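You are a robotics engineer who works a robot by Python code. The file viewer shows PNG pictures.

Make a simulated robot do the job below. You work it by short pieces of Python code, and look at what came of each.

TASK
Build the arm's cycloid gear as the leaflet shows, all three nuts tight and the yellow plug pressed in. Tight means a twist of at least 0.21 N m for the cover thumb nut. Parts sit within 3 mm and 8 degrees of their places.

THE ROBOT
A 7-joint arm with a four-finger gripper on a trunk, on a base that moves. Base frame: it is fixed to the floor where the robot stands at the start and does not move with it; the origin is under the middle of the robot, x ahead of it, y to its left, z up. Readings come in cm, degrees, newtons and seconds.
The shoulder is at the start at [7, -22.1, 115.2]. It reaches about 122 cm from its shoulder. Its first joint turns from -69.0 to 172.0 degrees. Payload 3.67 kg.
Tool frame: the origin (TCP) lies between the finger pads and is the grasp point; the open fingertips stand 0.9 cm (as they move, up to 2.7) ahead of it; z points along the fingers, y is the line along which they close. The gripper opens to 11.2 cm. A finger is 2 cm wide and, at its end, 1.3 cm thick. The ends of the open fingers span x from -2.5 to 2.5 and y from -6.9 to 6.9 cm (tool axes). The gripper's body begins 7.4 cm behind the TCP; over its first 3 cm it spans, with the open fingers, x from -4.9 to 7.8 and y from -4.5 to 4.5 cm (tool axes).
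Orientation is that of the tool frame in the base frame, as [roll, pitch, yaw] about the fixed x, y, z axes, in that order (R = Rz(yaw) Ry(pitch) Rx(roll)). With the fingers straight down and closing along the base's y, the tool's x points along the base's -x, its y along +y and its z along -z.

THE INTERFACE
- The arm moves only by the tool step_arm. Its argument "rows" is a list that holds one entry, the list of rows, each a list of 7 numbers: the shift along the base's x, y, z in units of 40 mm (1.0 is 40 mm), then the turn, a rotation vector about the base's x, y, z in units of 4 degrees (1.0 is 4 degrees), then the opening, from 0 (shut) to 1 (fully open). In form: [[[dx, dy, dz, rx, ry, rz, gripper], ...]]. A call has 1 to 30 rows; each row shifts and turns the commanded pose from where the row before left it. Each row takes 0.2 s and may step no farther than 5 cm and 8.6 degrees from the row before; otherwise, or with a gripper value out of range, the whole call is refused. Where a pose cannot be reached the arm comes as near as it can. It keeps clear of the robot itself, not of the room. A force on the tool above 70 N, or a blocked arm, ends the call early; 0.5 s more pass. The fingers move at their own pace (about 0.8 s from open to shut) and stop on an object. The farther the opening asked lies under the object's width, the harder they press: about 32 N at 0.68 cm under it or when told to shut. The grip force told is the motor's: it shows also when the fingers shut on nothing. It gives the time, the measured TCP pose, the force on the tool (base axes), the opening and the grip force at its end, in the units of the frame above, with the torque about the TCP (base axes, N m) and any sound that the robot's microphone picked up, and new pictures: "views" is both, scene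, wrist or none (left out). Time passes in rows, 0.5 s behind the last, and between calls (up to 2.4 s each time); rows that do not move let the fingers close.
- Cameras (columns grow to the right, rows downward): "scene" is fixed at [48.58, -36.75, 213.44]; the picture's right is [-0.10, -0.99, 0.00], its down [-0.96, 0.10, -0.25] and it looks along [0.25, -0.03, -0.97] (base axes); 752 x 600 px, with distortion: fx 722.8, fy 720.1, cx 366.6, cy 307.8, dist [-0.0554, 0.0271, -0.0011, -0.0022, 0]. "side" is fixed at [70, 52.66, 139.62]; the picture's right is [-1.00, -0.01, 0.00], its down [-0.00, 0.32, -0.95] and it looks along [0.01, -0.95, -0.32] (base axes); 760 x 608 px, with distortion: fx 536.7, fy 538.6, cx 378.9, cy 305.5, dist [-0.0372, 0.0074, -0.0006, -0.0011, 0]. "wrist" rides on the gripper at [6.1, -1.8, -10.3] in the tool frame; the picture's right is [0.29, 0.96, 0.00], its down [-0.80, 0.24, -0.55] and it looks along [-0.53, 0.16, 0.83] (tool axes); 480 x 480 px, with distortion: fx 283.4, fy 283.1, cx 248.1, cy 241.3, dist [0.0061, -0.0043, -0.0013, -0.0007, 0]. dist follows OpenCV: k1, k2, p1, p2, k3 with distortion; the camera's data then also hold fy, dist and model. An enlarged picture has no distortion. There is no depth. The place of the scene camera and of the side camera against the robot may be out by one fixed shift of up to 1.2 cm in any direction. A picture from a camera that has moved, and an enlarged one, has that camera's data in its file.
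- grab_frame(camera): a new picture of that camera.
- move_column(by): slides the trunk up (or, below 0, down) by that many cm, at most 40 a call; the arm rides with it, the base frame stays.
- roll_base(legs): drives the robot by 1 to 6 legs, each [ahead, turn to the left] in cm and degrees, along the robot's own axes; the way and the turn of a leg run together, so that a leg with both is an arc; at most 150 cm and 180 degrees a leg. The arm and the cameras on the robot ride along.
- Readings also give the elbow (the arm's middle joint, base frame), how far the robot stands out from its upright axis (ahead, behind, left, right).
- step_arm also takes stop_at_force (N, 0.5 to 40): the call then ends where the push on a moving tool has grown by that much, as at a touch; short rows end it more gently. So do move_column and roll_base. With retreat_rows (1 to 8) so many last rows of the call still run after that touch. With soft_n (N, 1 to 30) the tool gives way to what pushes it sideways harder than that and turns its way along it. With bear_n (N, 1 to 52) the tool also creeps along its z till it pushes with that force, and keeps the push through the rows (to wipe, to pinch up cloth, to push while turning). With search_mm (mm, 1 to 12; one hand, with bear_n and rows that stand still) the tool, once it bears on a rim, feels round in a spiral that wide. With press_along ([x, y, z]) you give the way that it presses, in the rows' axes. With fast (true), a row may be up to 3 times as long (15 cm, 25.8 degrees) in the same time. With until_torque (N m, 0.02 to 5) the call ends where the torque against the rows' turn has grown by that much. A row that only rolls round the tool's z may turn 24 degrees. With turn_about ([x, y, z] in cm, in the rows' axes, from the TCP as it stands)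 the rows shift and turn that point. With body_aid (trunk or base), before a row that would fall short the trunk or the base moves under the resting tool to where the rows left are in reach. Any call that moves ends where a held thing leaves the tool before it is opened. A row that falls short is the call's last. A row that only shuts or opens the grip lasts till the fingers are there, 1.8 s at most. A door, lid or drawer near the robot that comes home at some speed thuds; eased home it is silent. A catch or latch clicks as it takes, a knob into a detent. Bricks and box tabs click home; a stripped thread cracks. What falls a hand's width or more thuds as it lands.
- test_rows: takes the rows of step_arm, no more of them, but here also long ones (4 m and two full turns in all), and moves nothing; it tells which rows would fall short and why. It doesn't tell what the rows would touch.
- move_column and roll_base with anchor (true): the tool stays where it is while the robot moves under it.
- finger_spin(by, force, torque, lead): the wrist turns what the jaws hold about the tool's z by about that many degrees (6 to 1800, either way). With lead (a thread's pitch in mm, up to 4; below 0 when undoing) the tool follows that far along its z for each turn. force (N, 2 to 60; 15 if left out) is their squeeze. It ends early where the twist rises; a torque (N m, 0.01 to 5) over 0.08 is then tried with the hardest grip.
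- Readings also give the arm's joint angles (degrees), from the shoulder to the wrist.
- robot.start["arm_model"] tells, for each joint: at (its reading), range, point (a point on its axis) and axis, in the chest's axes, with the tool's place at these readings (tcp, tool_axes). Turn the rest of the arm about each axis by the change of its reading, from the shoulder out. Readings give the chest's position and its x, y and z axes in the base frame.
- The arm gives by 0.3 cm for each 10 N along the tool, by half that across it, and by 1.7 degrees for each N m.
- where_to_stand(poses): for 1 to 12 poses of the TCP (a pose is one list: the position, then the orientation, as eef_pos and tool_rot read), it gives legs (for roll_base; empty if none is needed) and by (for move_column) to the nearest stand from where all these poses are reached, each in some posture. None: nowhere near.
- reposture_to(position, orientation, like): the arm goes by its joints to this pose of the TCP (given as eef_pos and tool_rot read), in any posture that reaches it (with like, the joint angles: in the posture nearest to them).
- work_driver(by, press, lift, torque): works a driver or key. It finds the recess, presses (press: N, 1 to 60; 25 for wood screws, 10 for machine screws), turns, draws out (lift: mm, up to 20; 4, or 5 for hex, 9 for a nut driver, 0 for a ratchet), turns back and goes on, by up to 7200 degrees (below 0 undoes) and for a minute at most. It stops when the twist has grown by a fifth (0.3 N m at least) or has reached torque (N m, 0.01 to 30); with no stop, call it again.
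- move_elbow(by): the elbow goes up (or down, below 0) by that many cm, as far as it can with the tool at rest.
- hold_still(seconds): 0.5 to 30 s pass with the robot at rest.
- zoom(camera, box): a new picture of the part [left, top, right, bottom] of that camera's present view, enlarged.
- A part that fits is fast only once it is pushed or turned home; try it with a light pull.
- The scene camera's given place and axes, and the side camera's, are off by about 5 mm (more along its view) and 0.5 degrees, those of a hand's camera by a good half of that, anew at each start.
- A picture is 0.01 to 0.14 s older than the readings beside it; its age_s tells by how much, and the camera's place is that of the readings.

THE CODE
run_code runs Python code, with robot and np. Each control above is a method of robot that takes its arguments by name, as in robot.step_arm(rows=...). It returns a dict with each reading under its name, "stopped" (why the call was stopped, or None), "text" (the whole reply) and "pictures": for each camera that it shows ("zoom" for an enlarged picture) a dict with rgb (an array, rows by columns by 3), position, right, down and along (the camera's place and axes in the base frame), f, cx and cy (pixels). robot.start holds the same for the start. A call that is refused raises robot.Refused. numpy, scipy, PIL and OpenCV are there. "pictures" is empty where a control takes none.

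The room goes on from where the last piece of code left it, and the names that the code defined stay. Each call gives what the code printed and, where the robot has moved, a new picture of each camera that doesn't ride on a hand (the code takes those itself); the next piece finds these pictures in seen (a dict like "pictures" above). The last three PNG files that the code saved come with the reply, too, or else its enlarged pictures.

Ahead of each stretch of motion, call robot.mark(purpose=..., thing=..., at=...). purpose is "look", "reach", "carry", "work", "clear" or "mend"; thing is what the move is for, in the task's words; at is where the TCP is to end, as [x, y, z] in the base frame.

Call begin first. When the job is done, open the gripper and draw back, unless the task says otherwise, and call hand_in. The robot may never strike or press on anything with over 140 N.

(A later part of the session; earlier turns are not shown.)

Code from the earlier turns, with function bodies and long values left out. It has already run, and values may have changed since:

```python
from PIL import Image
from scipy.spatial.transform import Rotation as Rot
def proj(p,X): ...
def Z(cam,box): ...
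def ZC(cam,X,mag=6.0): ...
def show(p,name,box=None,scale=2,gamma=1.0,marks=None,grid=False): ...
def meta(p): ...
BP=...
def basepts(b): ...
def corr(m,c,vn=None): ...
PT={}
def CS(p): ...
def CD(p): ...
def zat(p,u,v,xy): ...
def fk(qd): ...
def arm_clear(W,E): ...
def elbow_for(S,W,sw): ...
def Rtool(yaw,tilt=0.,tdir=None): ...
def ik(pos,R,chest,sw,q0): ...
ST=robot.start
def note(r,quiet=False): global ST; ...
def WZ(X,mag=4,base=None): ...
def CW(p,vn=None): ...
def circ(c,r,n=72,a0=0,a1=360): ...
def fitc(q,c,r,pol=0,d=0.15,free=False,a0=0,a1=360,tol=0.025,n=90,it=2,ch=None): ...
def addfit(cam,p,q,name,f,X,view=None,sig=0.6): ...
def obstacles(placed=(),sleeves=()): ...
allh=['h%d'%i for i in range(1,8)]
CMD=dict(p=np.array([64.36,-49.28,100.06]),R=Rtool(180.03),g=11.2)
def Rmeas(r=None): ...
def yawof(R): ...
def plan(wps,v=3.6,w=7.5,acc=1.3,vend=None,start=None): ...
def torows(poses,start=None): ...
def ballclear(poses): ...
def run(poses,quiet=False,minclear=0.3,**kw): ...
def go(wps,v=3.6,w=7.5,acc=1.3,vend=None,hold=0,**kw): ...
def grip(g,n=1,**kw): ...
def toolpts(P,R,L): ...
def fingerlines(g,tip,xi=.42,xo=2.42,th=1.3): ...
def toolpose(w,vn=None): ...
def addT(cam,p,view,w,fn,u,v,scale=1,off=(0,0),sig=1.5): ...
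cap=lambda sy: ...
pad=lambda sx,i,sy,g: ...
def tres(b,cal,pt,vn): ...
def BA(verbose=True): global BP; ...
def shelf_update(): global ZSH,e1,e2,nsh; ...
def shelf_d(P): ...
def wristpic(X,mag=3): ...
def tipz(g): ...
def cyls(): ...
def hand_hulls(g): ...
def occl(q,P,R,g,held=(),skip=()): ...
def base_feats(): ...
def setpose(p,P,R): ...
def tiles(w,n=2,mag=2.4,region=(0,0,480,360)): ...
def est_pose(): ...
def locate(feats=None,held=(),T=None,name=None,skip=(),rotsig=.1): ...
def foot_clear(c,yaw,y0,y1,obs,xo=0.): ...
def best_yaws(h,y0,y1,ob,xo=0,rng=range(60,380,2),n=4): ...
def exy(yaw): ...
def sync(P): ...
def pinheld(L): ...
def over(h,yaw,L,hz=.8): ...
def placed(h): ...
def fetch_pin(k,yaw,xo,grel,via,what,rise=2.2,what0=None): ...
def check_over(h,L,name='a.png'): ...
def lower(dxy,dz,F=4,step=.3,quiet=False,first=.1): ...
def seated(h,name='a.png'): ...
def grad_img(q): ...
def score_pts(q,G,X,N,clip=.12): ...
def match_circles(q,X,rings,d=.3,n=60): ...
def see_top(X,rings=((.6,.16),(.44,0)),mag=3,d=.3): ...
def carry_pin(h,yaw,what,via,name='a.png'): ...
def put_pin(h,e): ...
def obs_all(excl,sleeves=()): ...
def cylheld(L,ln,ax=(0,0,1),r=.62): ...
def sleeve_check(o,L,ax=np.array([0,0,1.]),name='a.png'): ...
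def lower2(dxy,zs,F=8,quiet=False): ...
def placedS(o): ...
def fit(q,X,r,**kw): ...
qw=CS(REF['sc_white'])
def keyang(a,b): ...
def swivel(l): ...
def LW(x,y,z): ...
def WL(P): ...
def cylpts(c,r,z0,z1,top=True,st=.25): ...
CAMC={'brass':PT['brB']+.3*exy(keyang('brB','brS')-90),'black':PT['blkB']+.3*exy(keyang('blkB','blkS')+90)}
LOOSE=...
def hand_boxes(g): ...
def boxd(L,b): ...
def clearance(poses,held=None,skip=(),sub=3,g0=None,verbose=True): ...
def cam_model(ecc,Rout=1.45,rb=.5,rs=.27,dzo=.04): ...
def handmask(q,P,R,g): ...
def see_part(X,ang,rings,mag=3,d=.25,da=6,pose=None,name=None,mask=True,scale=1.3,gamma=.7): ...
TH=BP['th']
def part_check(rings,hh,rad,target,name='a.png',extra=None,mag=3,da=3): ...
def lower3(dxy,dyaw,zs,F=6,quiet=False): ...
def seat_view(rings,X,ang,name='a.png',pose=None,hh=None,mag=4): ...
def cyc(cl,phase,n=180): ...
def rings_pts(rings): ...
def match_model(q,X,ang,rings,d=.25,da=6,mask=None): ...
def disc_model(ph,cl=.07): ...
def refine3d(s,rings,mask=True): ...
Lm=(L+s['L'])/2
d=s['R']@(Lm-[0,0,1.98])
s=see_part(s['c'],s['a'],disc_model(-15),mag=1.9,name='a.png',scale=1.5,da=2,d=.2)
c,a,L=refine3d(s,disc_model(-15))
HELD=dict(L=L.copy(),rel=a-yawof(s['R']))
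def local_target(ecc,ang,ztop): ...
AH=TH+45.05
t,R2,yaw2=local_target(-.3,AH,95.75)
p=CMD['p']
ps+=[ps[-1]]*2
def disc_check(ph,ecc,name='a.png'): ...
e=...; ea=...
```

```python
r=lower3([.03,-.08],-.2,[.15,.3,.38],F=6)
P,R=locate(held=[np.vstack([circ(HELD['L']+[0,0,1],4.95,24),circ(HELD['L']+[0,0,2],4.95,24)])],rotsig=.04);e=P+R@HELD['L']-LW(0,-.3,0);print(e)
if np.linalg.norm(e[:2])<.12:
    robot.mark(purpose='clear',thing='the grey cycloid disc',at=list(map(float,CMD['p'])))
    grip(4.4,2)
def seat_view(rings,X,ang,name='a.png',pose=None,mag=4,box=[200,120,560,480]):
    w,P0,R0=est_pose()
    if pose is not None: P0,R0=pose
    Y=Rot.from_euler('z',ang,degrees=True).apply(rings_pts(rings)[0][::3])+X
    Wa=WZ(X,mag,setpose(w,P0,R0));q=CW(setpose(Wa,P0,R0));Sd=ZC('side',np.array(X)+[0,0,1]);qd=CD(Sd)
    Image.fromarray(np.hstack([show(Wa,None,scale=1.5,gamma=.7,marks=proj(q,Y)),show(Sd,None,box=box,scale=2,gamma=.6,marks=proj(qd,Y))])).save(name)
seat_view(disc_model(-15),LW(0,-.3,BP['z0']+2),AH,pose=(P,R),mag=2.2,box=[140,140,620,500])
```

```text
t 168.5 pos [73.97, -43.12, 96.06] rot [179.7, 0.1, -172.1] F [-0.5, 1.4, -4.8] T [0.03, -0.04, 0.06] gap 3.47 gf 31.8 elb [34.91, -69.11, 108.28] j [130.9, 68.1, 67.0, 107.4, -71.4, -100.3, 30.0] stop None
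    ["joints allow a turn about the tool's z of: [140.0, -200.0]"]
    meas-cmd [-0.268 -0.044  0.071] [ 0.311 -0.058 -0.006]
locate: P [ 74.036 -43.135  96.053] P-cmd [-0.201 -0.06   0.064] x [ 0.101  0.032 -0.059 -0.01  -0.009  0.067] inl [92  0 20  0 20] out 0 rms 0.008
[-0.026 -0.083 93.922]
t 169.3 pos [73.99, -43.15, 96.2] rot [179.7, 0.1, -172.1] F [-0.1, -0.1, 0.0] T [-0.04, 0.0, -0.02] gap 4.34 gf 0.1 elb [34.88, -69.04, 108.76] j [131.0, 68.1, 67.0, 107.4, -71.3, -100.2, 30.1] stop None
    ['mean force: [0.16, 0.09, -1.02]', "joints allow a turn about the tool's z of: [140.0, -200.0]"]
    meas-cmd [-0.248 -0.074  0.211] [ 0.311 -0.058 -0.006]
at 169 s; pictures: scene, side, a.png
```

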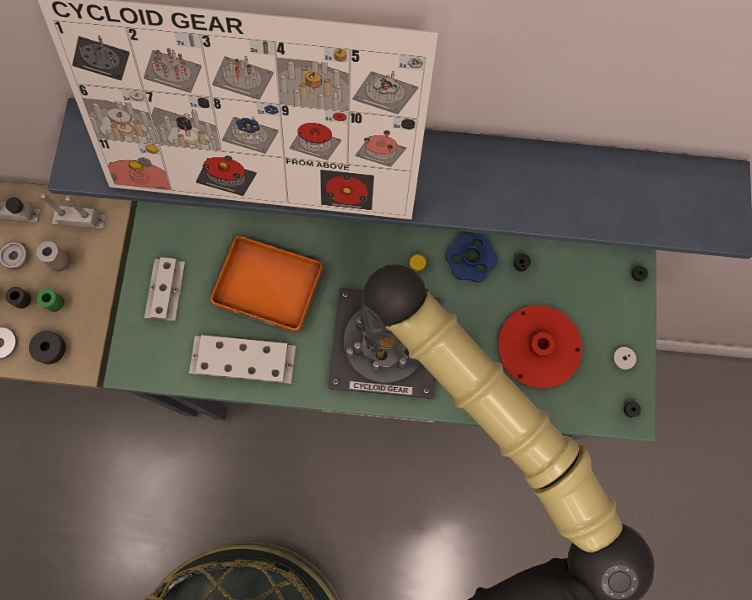

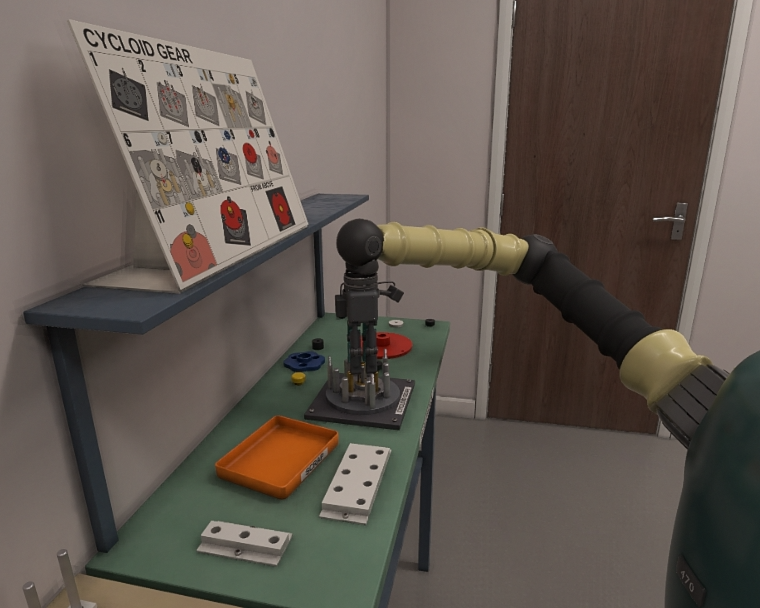

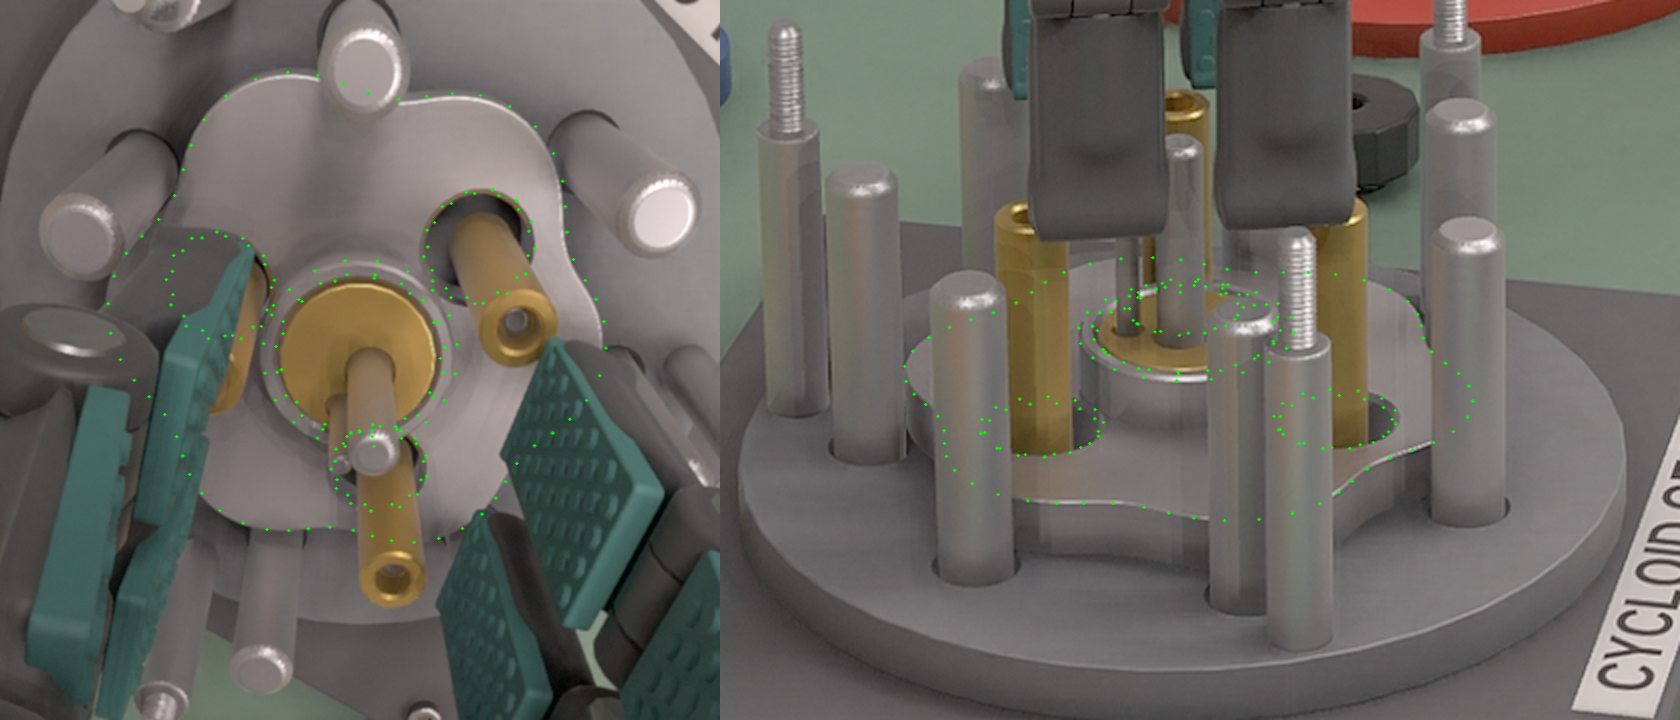

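```python
sync((P+[0,0,.12]+CMD['p']*0))
def white_model(): return [((0,0,-.03),2.04,90),((0,0,0),.5,50),((0,0,-.07),.43,30),((.9,0,0),.27,40),((.9,0,-.05),.22,20)]
c,WA,sc,Y=match_model(qw,PT['whB'],keyang('whB','whS'),white_model(),d=.08,da=4);print(c,WA,sc)
p=CMD['p'];R1=Rtool(200);t=np.r_[c[:2],90.0]
ps=plan([(p+[0,-.3,2.4],None,4.4),(LW(.5,-8,98.8),Rtool(190),5.2),(LW(1.2,-32,96),Rtool(198)),(t+[0,.6,1.3],R1),(t,)],v=3.6,vend=.6);ps+=[ps[-1]]
clearance(ps)
robot.mark(purpose='reach',thing='the white spacer',at=list(map(float,t-[0,0,1.05])))
run(ps)
s=see_part(c,WA,white_model(),mag=2.6,name='a.png',scale=1.5,da=4,d=.3);c,a,L=refine3d(s,white_model())
```

```text
[ 66.306 -85.336  86.649] -66.45640354500354 0.24228234671810836
n 18 ball 4.32 hand [] held []
t 173.8 pos [66.36, -85.2, 89.96] rot [180.0, 0.0, -160.2] F [0.5, 0.9, 0.8] T [0.05, 0.04, 0.0] gap 5.15 gf 0.0 elb [21.59, -73.98, 97.87] j [136.2, 87.7, 63.3, 81.9, -92.4, -109.4, -26.8] stop None
    ["joints allow a turn about the tool's z of: [200.0, -140.0]"]
    meas-cmd [ 0.054  0.136 -0.04 ] [-0.  -0.  -0.2]
seen [ 0.066 -0.004  0.   ] ang -68.32 (-1.87) score 0.210 in tool [-0.069 -0.123  3.359] rel yaw -268.28
refined L [-0.059 -0.125  3.335] ang -68.38 score 0.210
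at 174 s; pictures: scene, side, a.png
```

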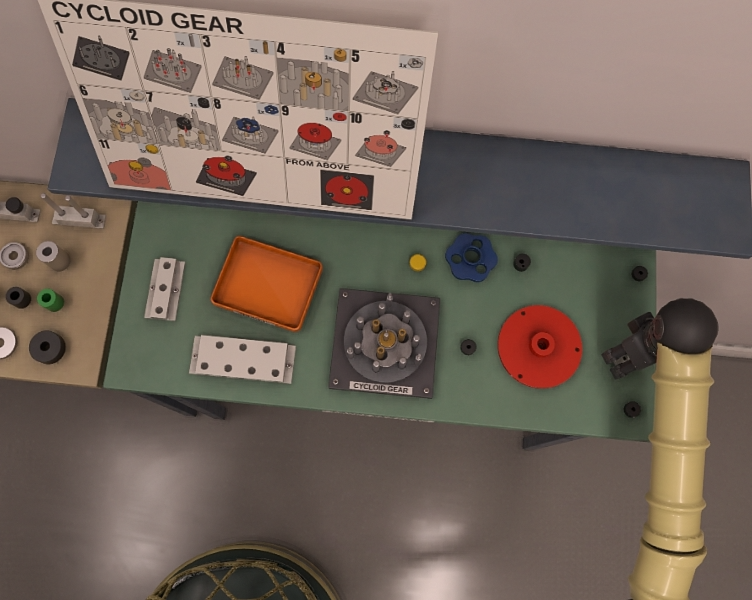

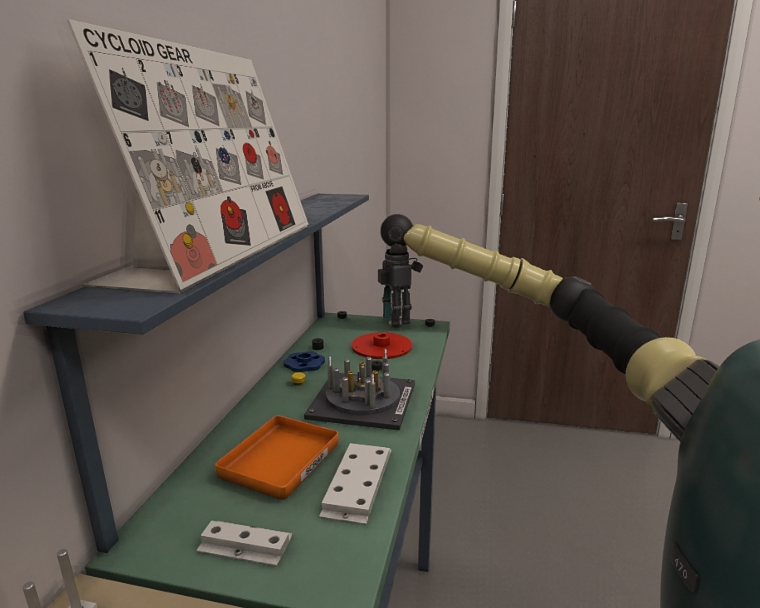

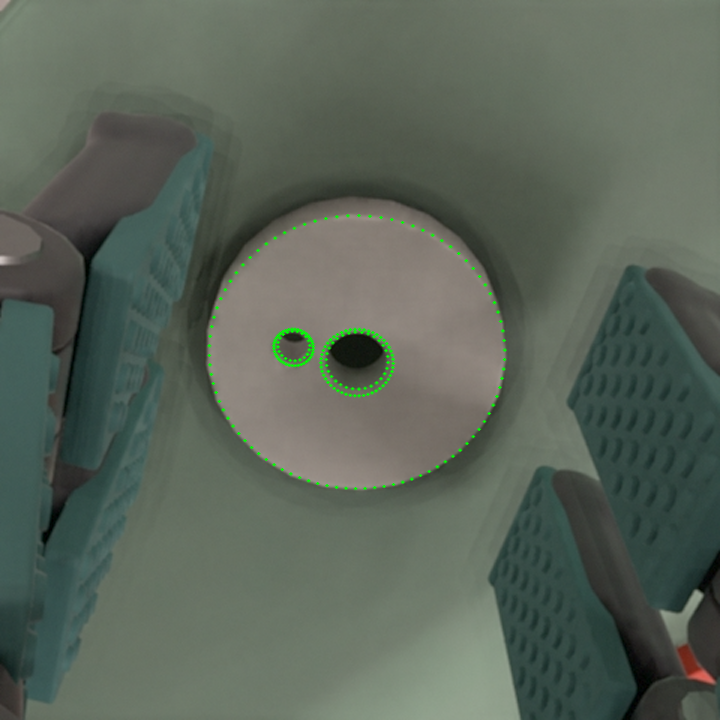

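```python
d=s['R']@(L-[0,0,2.27]);d[:2]*=.7
r=go([(CMD['p']+d,None,4.7)],v=.6,acc=.5,quiet=True)
s=see_part(s['c'],s['a'],white_model(),mag=2.6,da=3,d=.3);c,a,L=refine3d(s,white_model())
d=s['R']@((L+s['L'])/2-[0,0,2.27]);print(d)
d=np.where(np.abs(d)>.07,d*.7,0)
run([(CMD['p']+d,CMD['R'],4.4),(CMD['p']+d,CMD['R'],3.55),(CMD['p']+d,CMD['R'],3.55)])
s=see_part(s['c'],s['a'],white_model(),mag=2.6,da=3,d=.3);c,a,L=refine3d(s,white_model())
s2=see_part(c,a,white_model()[1:],mag=6,da=4,d=.1,pose=(s['P'],s['R']))
Sd=ZC('side',c)
Image.fromarray(np.hstack([show(s2['W'],None,scale=1.5,gamma=.7,marks=proj(s2['q'],s2['Y'])),show(Sd,None,box=[260,180,500,420],scale=3,gamma=.6)])).save('a.png')
```

```text
seen [-0.01 -0.03  0.  ] ang -68.62 (-0.30) score 0.201 in tool [0.053 0.104 2.327] rel yaw -268.48
refined L [0.085 0.096 2.244] ang -68.83 score 0.203
[-0.099  0.071 -0.015]
t 175.7 pos [66.36, -85.29, 88.84] rot [180.0, 0.1, -160.2] F [-0.7, 0.1, -0.4] T [-0.03, 0.02, 0.05] gap 3.98 gf 15.1 elb [21.58, -73.94, 97.48] j [135.7, 88.1, 62.8, 82.0, -92.4, -108.3, -26.9] stop None
    ['mean force: [0.28, 0.13, -0.02]', "joints allow a turn about the tool's z of: [200.0, -140.0]"]
    meas-cmd [ 0.056  0.064 -0.095] [ 0.034 -0.094 -0.2  ]
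seen [0.001 0.134 0.   ] ang -68.42 (0.20) score 0.187 in tool [-0.033  0.018  2.229] rel yaw -268.13
refined L [-0.048  0.022  2.269] ang -68.05 score 0.186
seen [0.011 0.001 0.   ] ang -66.65 (1.40) score 0.134 in tool [-0.059  0.019  2.269] rel yaw -266.36
at 176 s; pictures: scene, side, a.png
```

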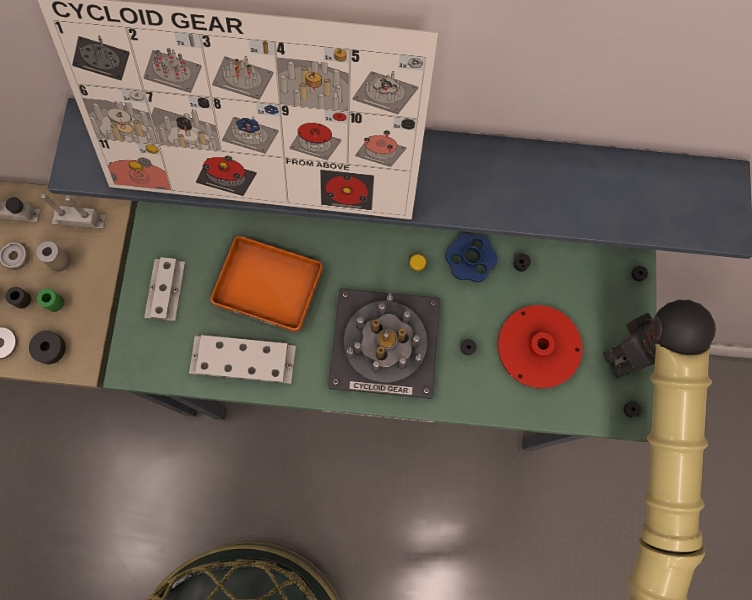

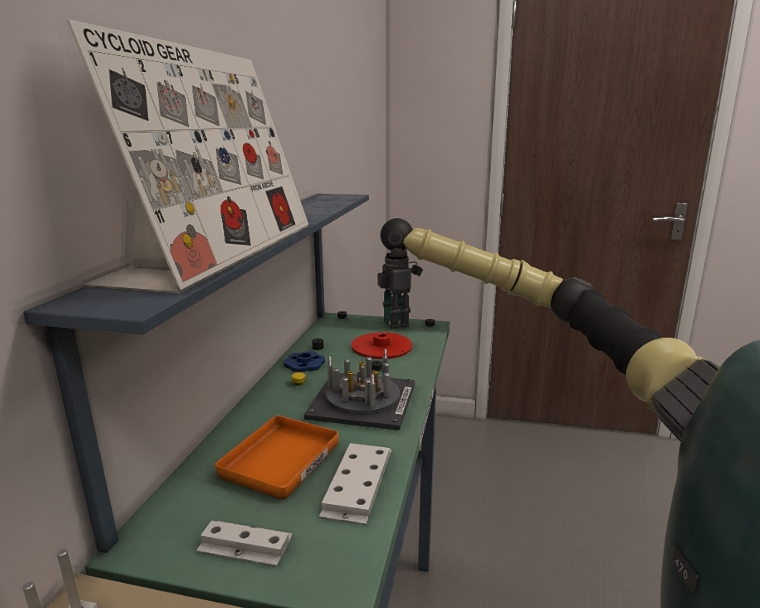

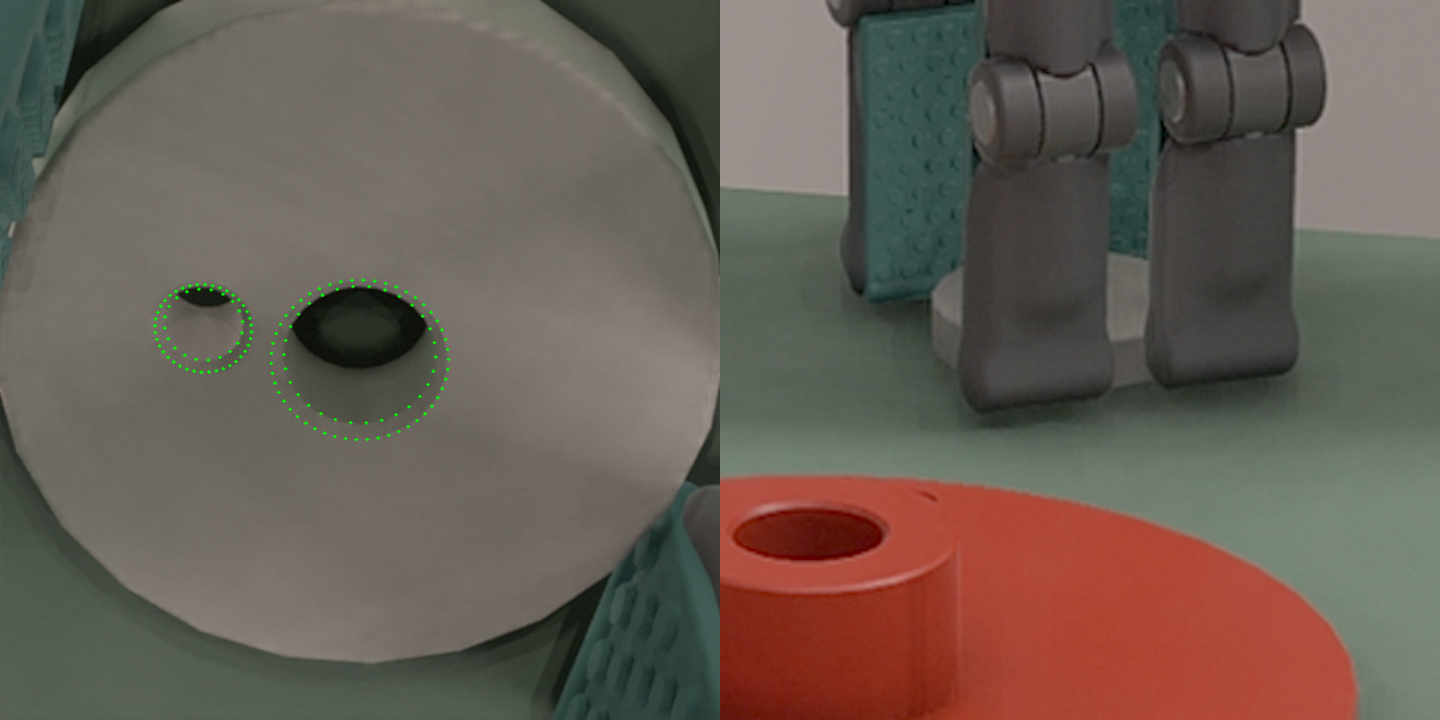

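```python
HELD=dict(L=np.array([-.05,.02,2.26]),rel=-267.0)
t,R2,yaw2=local_target(0,TH,93.68+.45+.75);print(t,yaw2)
p=CMD['p']
ps=plan([(p+[0,0,1.2],),(p+[1,4,5.5],Rtool(208)),(LW(.5,-16,99.4),Rtool(238)),(t+[0,-2,2.2],R2),(t+[0,0,.9],),(t,)],v=3.4,acc=.9,vend=.5);ps+=[ps[-1]]*2
print(clearance(ps,held=(HELD['L'],2.05,.75),skip=('white',),g0=4))
robot.mark(purpose='carry',thing='the white spacer',at=list(map(float,t-[0,0,1.2])))
run(ps);LOOSE.pop('white')
s=part_check(white_model(),.75,2.04,[BP['cx'],BP['cy'],TH],mag=2.6)
```

```text
[ 73.879 -42.862  97.14 ] 255.13372395854623
n 21 ball 4.10 hand [] held [(18, 0.45, 'post9'), (19, 0.45, 'post9'), (20, 0.45, 'post9')]
(1.41, 0.45)
t 180.7 pos [73.94, -42.79, 97.02] rot [179.6, 0.2, -105.3] F [-0.2, -0.2, 0.3] T [0.01, -0.02, 0.0] gap 3.98 gf 15.6 elb [34.99, -69.05, 108.58] j [130.2, 67.9, 68.4, 107.3, -71.1, -101.1, -36.3] stop None
    ['mean force: [0.24, 0.18, -0.11]', "joints allow a turn about the tool's z of: [210.0, -130.0]"]
    meas-cmd [ 0.061  0.072 -0.12 ] [ 0.297  0.334 -0.433]
locate: P [ 73.843 -42.766  96.953] P-cmd [-0.036  0.096 -0.187] x [-0.086  0.046 -0.088  0.03  -0.017 -0.007] inl [92  0  0 19  0] out 1 rms 0.010
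seen [0.016 0.006 0.   ] ang -12.18 (0.05) score 0.217 in tool [-0.06   0.006  2.26 ] rel yaw -266.95
part - target [-0.025  0.115 94.693] ang err -0.32
at 181 s; pictures: scene, side, a.png
```

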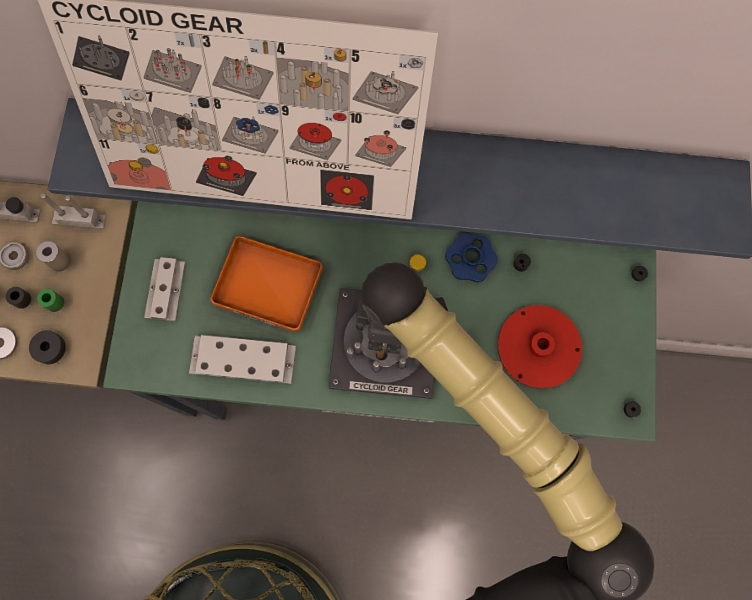

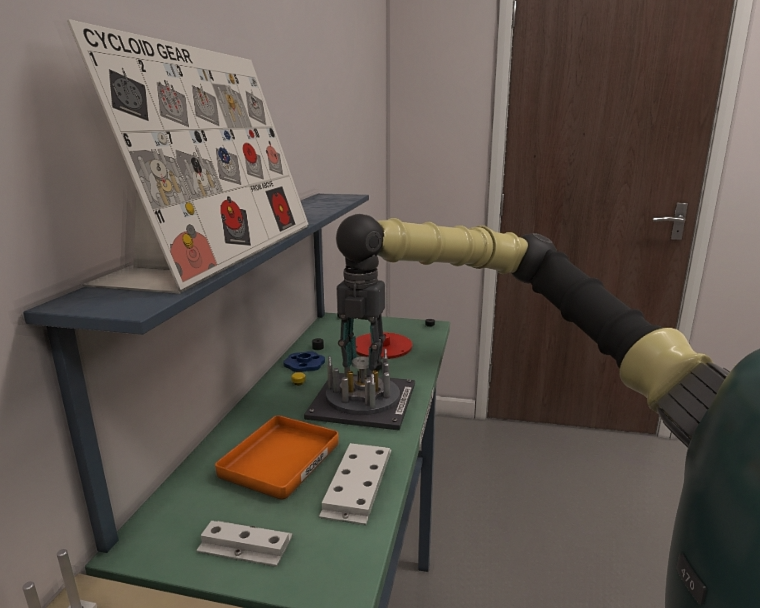

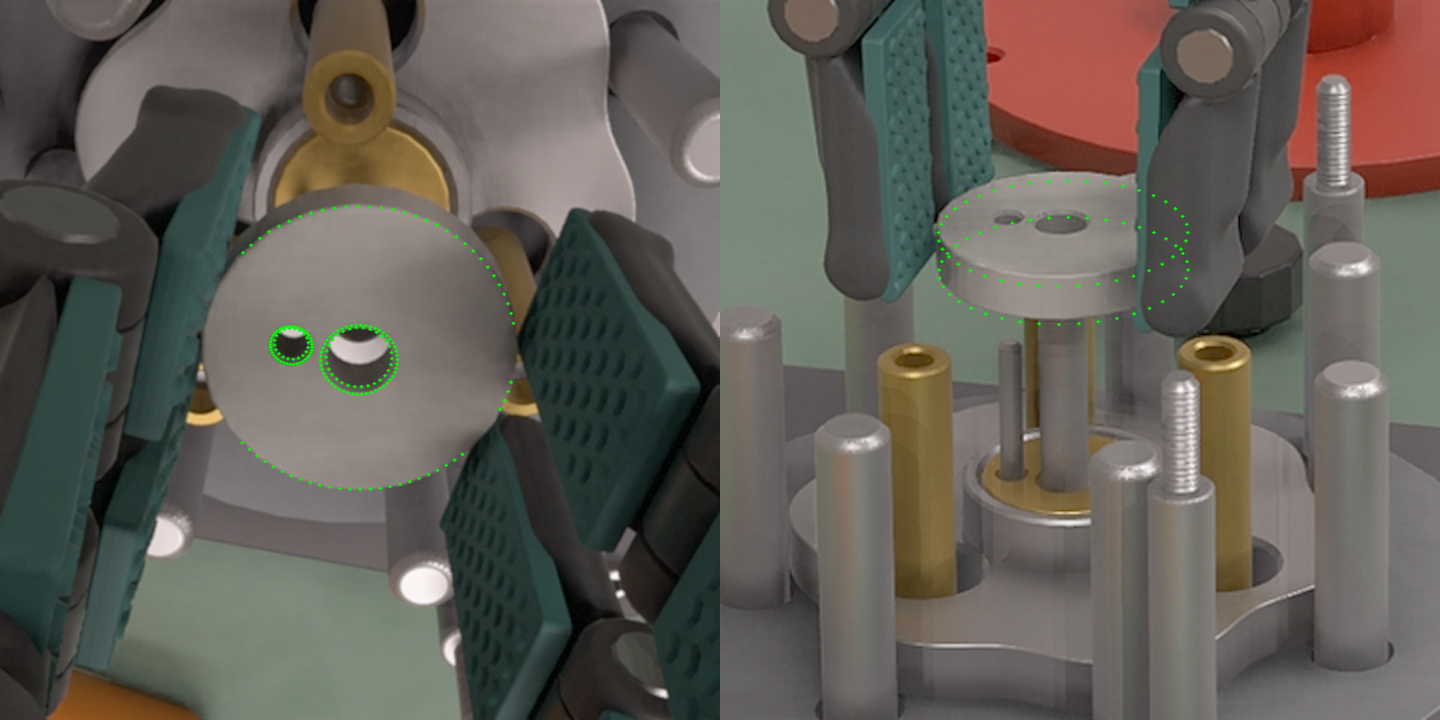

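```python
HELD['L']=np.array([-.01,0,2.17])
r=lower3([0,-.04],.3,[.1,.25,.4,.55,.7,.85,1.0,1.1],F=7)
s=part_check(white_model(),.75,2.04,[BP['cx'],BP['cy'],TH],mag=3.5)
```

```text
t 182.6 pos [74.01, -42.8, 96.01] rot [-179.9, -0.1, -104.8] F [-1.7, 1.5, -0.2] T [0.02, 0.02, -0.03] gap 3.98 gf 15.3 elb [35.23, -69.11, 108.18] j [129.3, 68.3, 68.8, 107.8, -72.0, -100.7, -36.7] stop None
    ["joints allow a turn about the tool's z of: [210.0, -130.0]"]
    meas-cmd [ 0.131  0.102 -0.03 ] [-0.122 -0.071 -0.234]
locate: P [ 73.869 -42.808  95.953] P-cmd [-0.01   0.094 -0.087] x [-0.098  0.01  -0.132  0.032 -0.019  0.002] inl [84  0  0 20  0] out 2 rms 0.010
seen [-0.001  0.003  0.   ] ang -10.43 (1.30) score 0.213 in tool [-0.013  0.002  2.17 ] rel yaw -265.70
part - target [ 0.     0.011 93.783] ang err 1.44
at 183 s; pictures: scene, side, a.png
```

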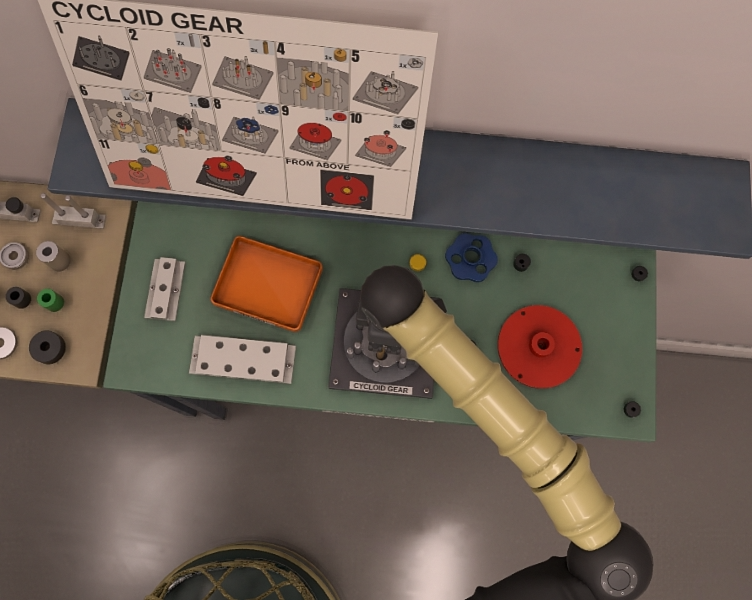

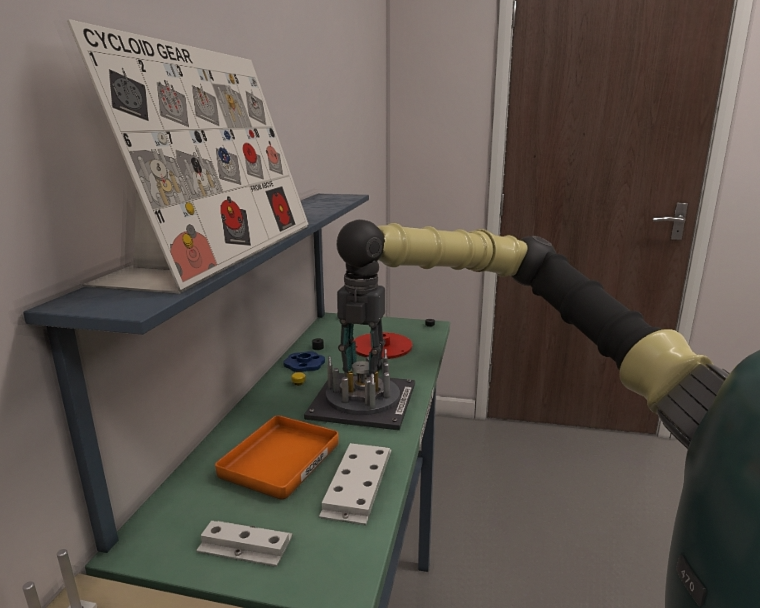

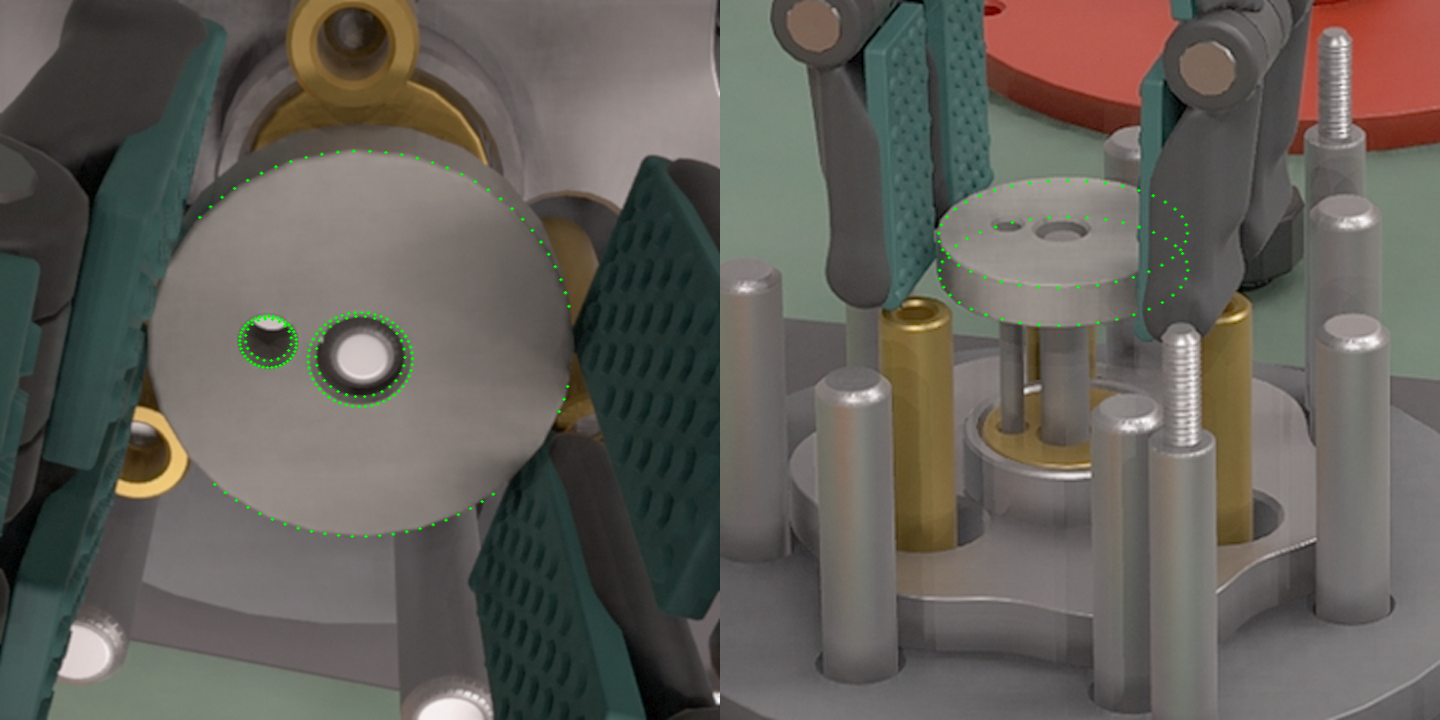

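```python
robot.mark(purpose='clear',thing='the white spacer',at=list(map(float,CMD['p'])))
Rn=Rot.from_euler('z',-.6,degrees=True).as_matrix()@CMD['R'];pn=CMD['p']+[-.03,.03,-.05]
run([(pn,Rn,CMD['g']),(pn,Rn,CMD['g']),(pn,Rn,4.9),(pn,Rn,4.9)])
P,R=locate(rotsig=.04)
seat_view(white_model(),LW(0,0,BP['z0']+2.77),TH,pose=(P,R),mag=3.5)
```

```text
t 183.6 pos [73.9, -42.81, 95.89] rot [-180.0, 0.1, -105.4] F [0.2, -0.6, -0.5] T [0.01, 0.0, 0.01] gap 4.9 gf 0.1 elb [34.84, -69.19, 108.14] j [129.3, 68.4, 68.7, 107.9, -71.9, -100.5, -36.2] stop None
    ['mean force: [-0.25, 0.54, 0.32]', "joints allow a turn about the tool's z of: [210.0, -130.0]"]
    meas-cmd [ 0.051  0.062 -0.1  ] [ 0.096 -0.026 -0.234]
locate: P [ 73.842 -42.836  95.829] P-cmd [-0.008  0.036 -0.161] x [-0.092  0.074 -0.07   0.058 -0.019 -0.008] inl [87  0  0 20  0] out 0 rms 0.011
at 184 s; pictures: scene, side, a.png
```

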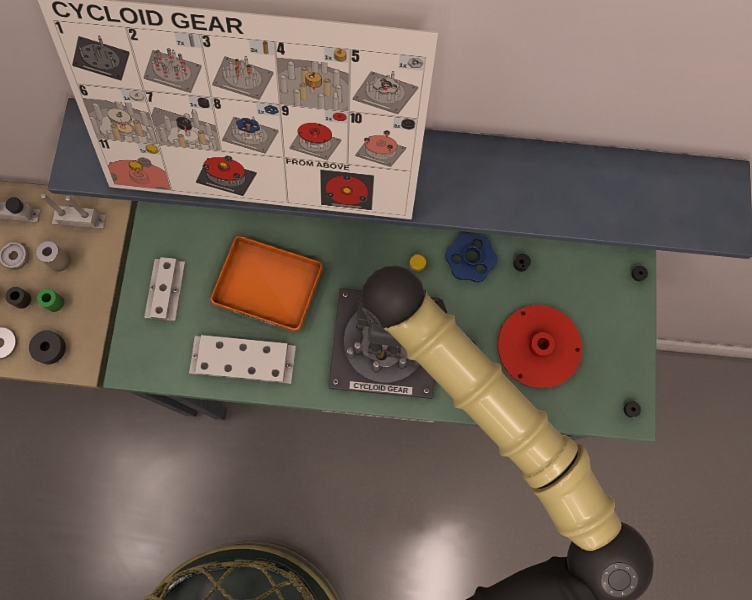

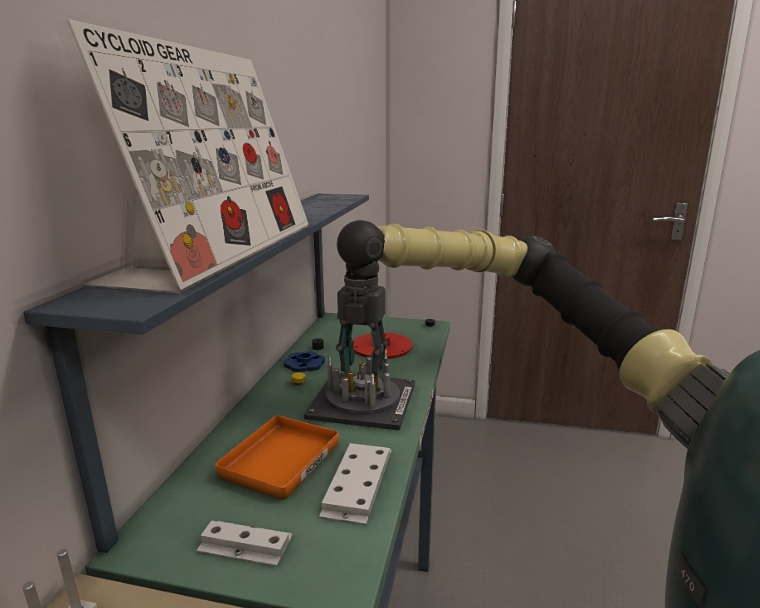

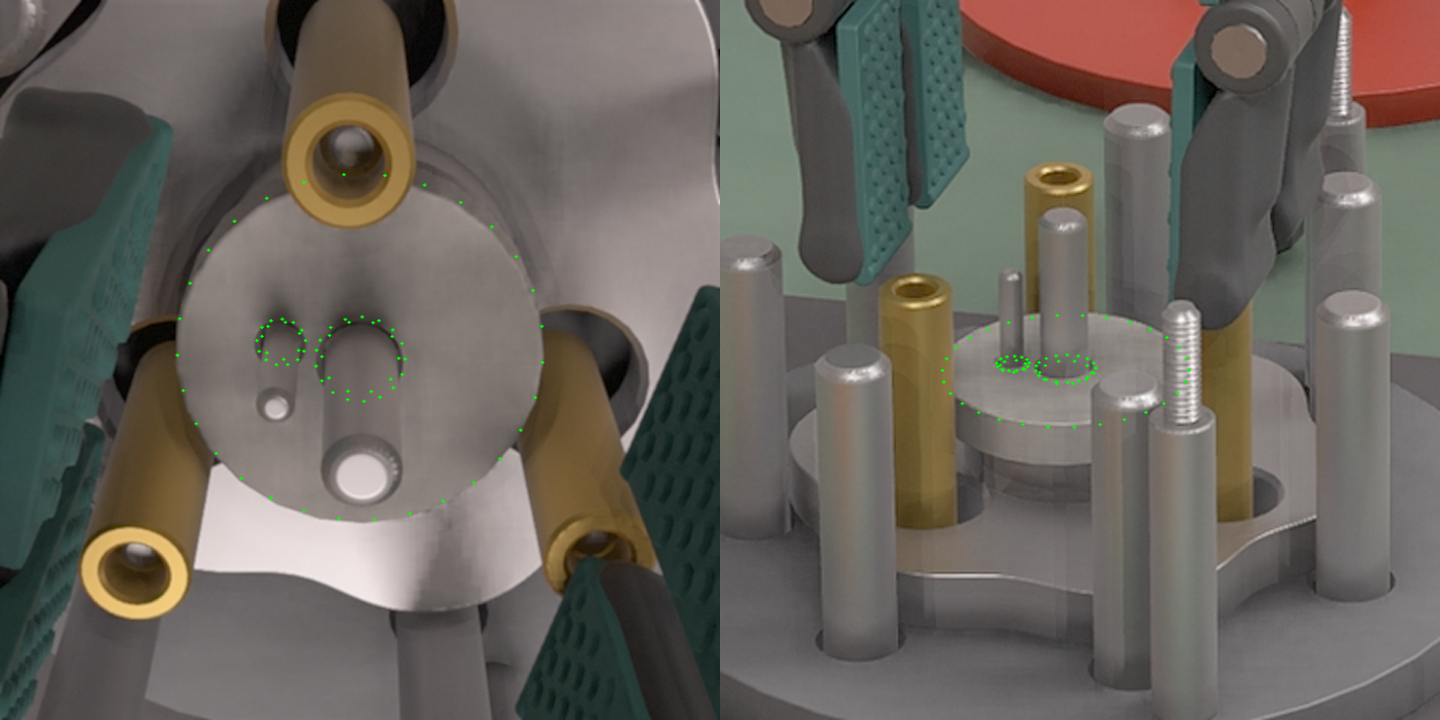

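```python
sync((P+CMD['p'])/2)
p=CMD['p'];cb=WL(CAMC['black']);R1=Rtool(190)
ps=plan([(p+[0,-.3,2.5],None,4.9),(LW(1.5,-8,98.8),Rtool(240),3.9),(LW(3.8,-18,95.5),Rtool(205)),(LW(6.3,-21,92.2),R1),(LW(10.5,-23.2,91.25),),(LW(cb[0],cb[1],91.2),)],v=3.2,w=8.4,vend=.6);ps+=[ps[-1]]
clearance(ps)
robot.mark(purpose='reach',thing='the black cam',at=list(map(float,CAMC['black']+[0,0,2.0])))
run(ps)
print('forearm',arm_clear(CMD['p']+[0,0,22.15],np.array(ST['elbow'])))
def cam_model(ecc): return [((0,ecc,-.04),1.445,90),((0,0,0),.5,50),((0,0,-.07),.43,30),((.9,0,0),.27,40),((.9,0,-.05),.22,20)]
s=see_part(PT['blkB'],keyang('blkB','blkS'),cam_model(.3),name='a.png',scale=1.5,mag=4,d=.3,gamma=.45);c,a,L=refine3d(s,cam_model(.3))
```

```text
n 17 ball 0.91 hand [(0, 0.71, 'post11'), (12, 0.63, 'black'), (13, 0.62, 'black'), (14, 0.62, 'black'), (15, 0.73, 'black')] held []
t 188.2 pos [86.26, -69.36, 91.16] rot [179.7, 0.1, -170.3] F [0.2, 0.1, -0.1] T [0.02, -0.01, 0.01] gap 3.88 gf 0.1 elb [38.42, -67.8, 107.06] j [123.4, 65.1, 61.7, 70.5, -78.0, -96.8, -7.0] stop None
    ["joints allow a turn about the tool's z of: [180.0, -160.0]"]
    meas-cmd [ 0.201  0.272 -0.04 ] [ 0.313 -0.047 -0.3  ]
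forearm 0.9600200218951382
seen [-0.026  0.075  0.   ] ang -171.26 (-1.20) score 0.178 in tool [0.2   0.137 3.304] rel yaw -361.04
refined L [0.199 0.138 3.312] ang -171.21 score 0.178
at 188 s; pictures: scene, side, a.png
```

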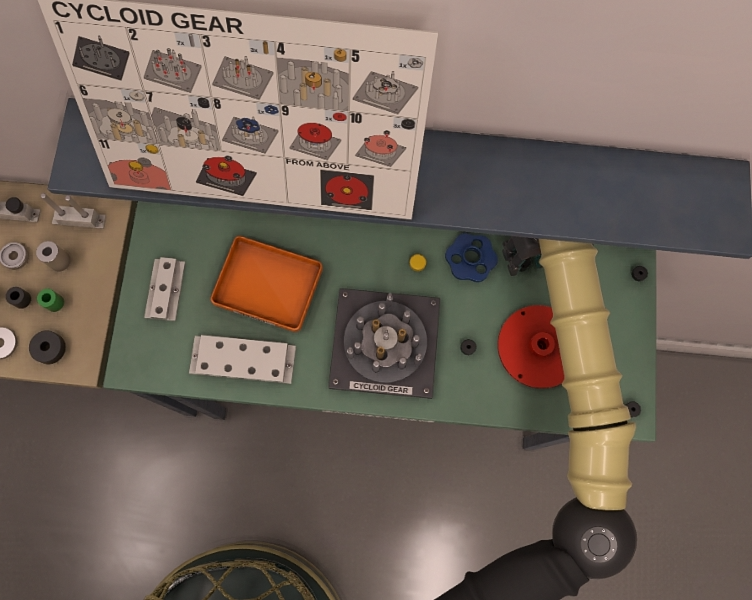

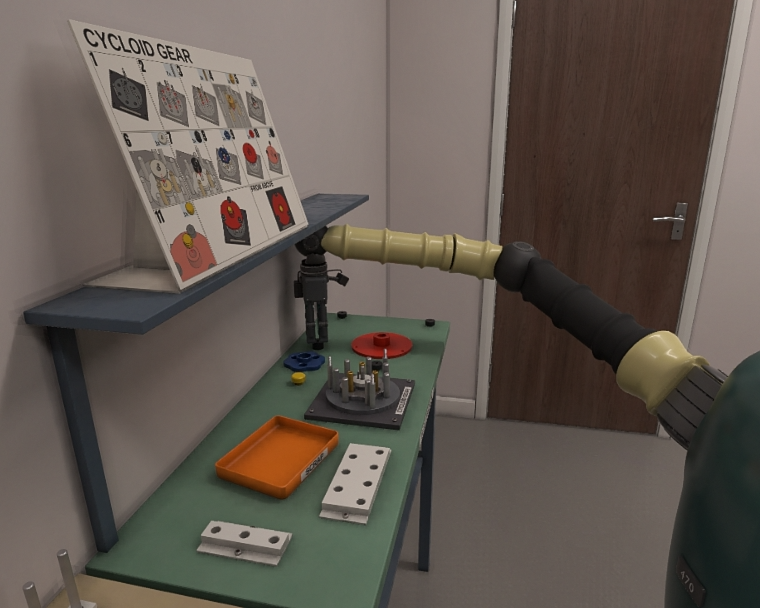

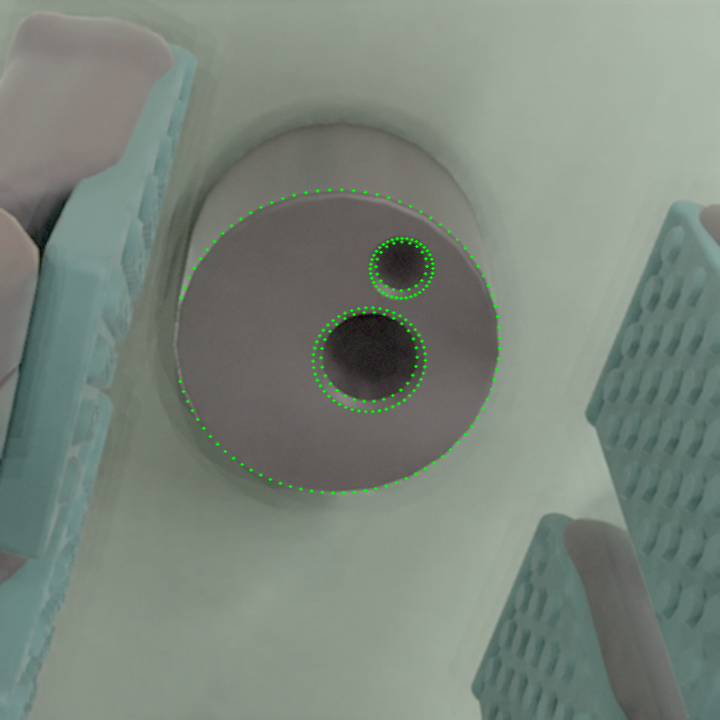

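```python
def settle_grip(s,rings,off,Lz,gopen,gclose,mag=3,gain=.7):
    """sink to the grasp, trim once while closing; off = body centre in the part's frame"""
    def err(s):
        c,a,L=refine3d(s,rings);cc=(c+s['c'])/2+Rot.from_euler('z',a,degrees=True).apply(off);return cc-(s['P']+s['R']@[0,0,Lz])
    d=err(s);d[:2]*=gain
    go([(CMD['p']+d,None,gopen)],v=.7,acc=.5,quiet=True)
    s=see_part(s['c'],s['a'],rings,mag=mag,da=2,d=.3);d=err(s);print('trim',d);d=np.where(np.abs(d)>.07,d*gain,0)
    rows=[(CMD['p']+d,CMD['R'],gclose)]*2
    if np.any(d): rows=[(CMD['p']+d,CMD['R'],gopen)]+rows
    run(rows)
    s=see_part(s['c'],s['a'],rings,mag=mag,da=2,d=.3);c,a,L=refine3d(s,rings)
    return s,dict(L=(L+s['L'])/2,rel=(a+s['a'])/2-yawof(s['R']))
s,HELD=settle_grip(s,cam_model(.3),[0,.3,0],2.0,3.5,2.25,mag=3.5);print(HELD)
sync((s['P']+CMD['p'])/2)
t,R2,yaw2=local_target(0,TH,93.68+.5+2.0);print(t,yaw2);p=CMD['p']
ps=plan([(p+[0,0,1.0],),(LW(14,-23,91.35),Rtool(196)),(LW(9,-21.5,91.6),Rtool(215)),(LW(4.7,-19,95),Rtool(250)),(LW(2.2,-11,100),Rtool(305)),(t+[0,-1.2,1.7],R2),(t,)],v=2.8,w=8.4,acc=.9,vend=.5);ps+=[ps[-1]]*2
cl=clearance(ps,held=(np.array([0,0,2.0]),1.45,2.0),skip=('black',),g0=2.7)
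assert min(cl)>.3 and len(ps)<=30
robot.mark(purpose='carry',thing='the black cam',at=list(map(float,t-[0,0,2.3])))
run(ps);LOOSE.pop('black')
s=part_check(cam_model(.3),2.0,1.45,[BP['cx'],BP['cy'],TH],mag=3.5)
```

```text
refined L [0.199 0.138 3.312] ang -171.21 score 0.178
seen [-0.03 -0.08  0.  ] ang -171.06 (0.20) score 0.178 in tool [-0.046  0.406  1.913] rel yaw -360.79
refined L [-0.108  0.428  2.045] ang -171.01 score 0.186
trim [0.052 0.127 0.022]
t 191.2 pos [86.05, -69.59, 89.92] rot [-179.9, -0.2, -170.3] F [-0.4, -0.7, -0.3] T [0.01, -0.01, -0.01] gap 2.68 gf 19.0 elb [38.45, -68.27, 106.61] j [123.0, 65.5, 61.0, 71.1, -78.3, -95.8, -6.9] stop None
    ['mean force: [-0.13, -0.53, 0.05]', "joints allow a turn about the tool's z of: [180.0, -160.0]"]
    meas-cmd [0.114 0.086 0.027] [-0.133  0.18  -0.3  ]
seen [0.064 0.079 0.   ] ang -170.63 (0.43) score 0.182 in tool [-0.049  0.331  2.065] rel yaw -360.44
refined L [-0.065  0.341  2.101] ang -170.44 score 0.180
{'L': array([-0.057,  0.336,  2.083]), 'rel': np.float64(-360.3484695270787)}
[ 73.995 -42.491  98.263] 348.4821934856249
n 26 ball 0.67 hand [] held [(23, 0.58, 'post9'), (24, 0.58, 'post9'), (25, 0.58, 'post9')]
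t 196.5 pos [74.03, -42.44, 98.44] rot [-179.9, 0.0, -11.9] F [0.4, 0.2, -1.3] T [0.01, 0.02, 0.02] gap 2.68 gf 18.8 elb [35.53, -68.92, 108.65] j [128.9, 67.5, 71.7, 106.7, -70.9, -103.0, -129.2] stop None
    ['mean force: [0.06, 0.23, -1.18]', "joints allow a turn about the tool's z of: [360.0, -40.0]"]
    meas-cmd [0.035 0.051 0.177] [ 0.098 -0.02  -0.382]
locate: P [ 73.805 -42.558  98.359] P-cmd [-0.191 -0.067  0.096] x [-0.271 -0.118 -0.097 -0.008  0.044  0.013] inl [111   0   0   0  20] out 0 rms 0.012
seen [-0.009  0.01   0.   ] ang -10.72 (1.50) score 0.218 in tool [-0.068  0.328  2.083] rel yaw -358.85
part - target [-0.204 -0.051 96.276] ang err 1.15
at 197 s; pictures: scene, side, a.png
```

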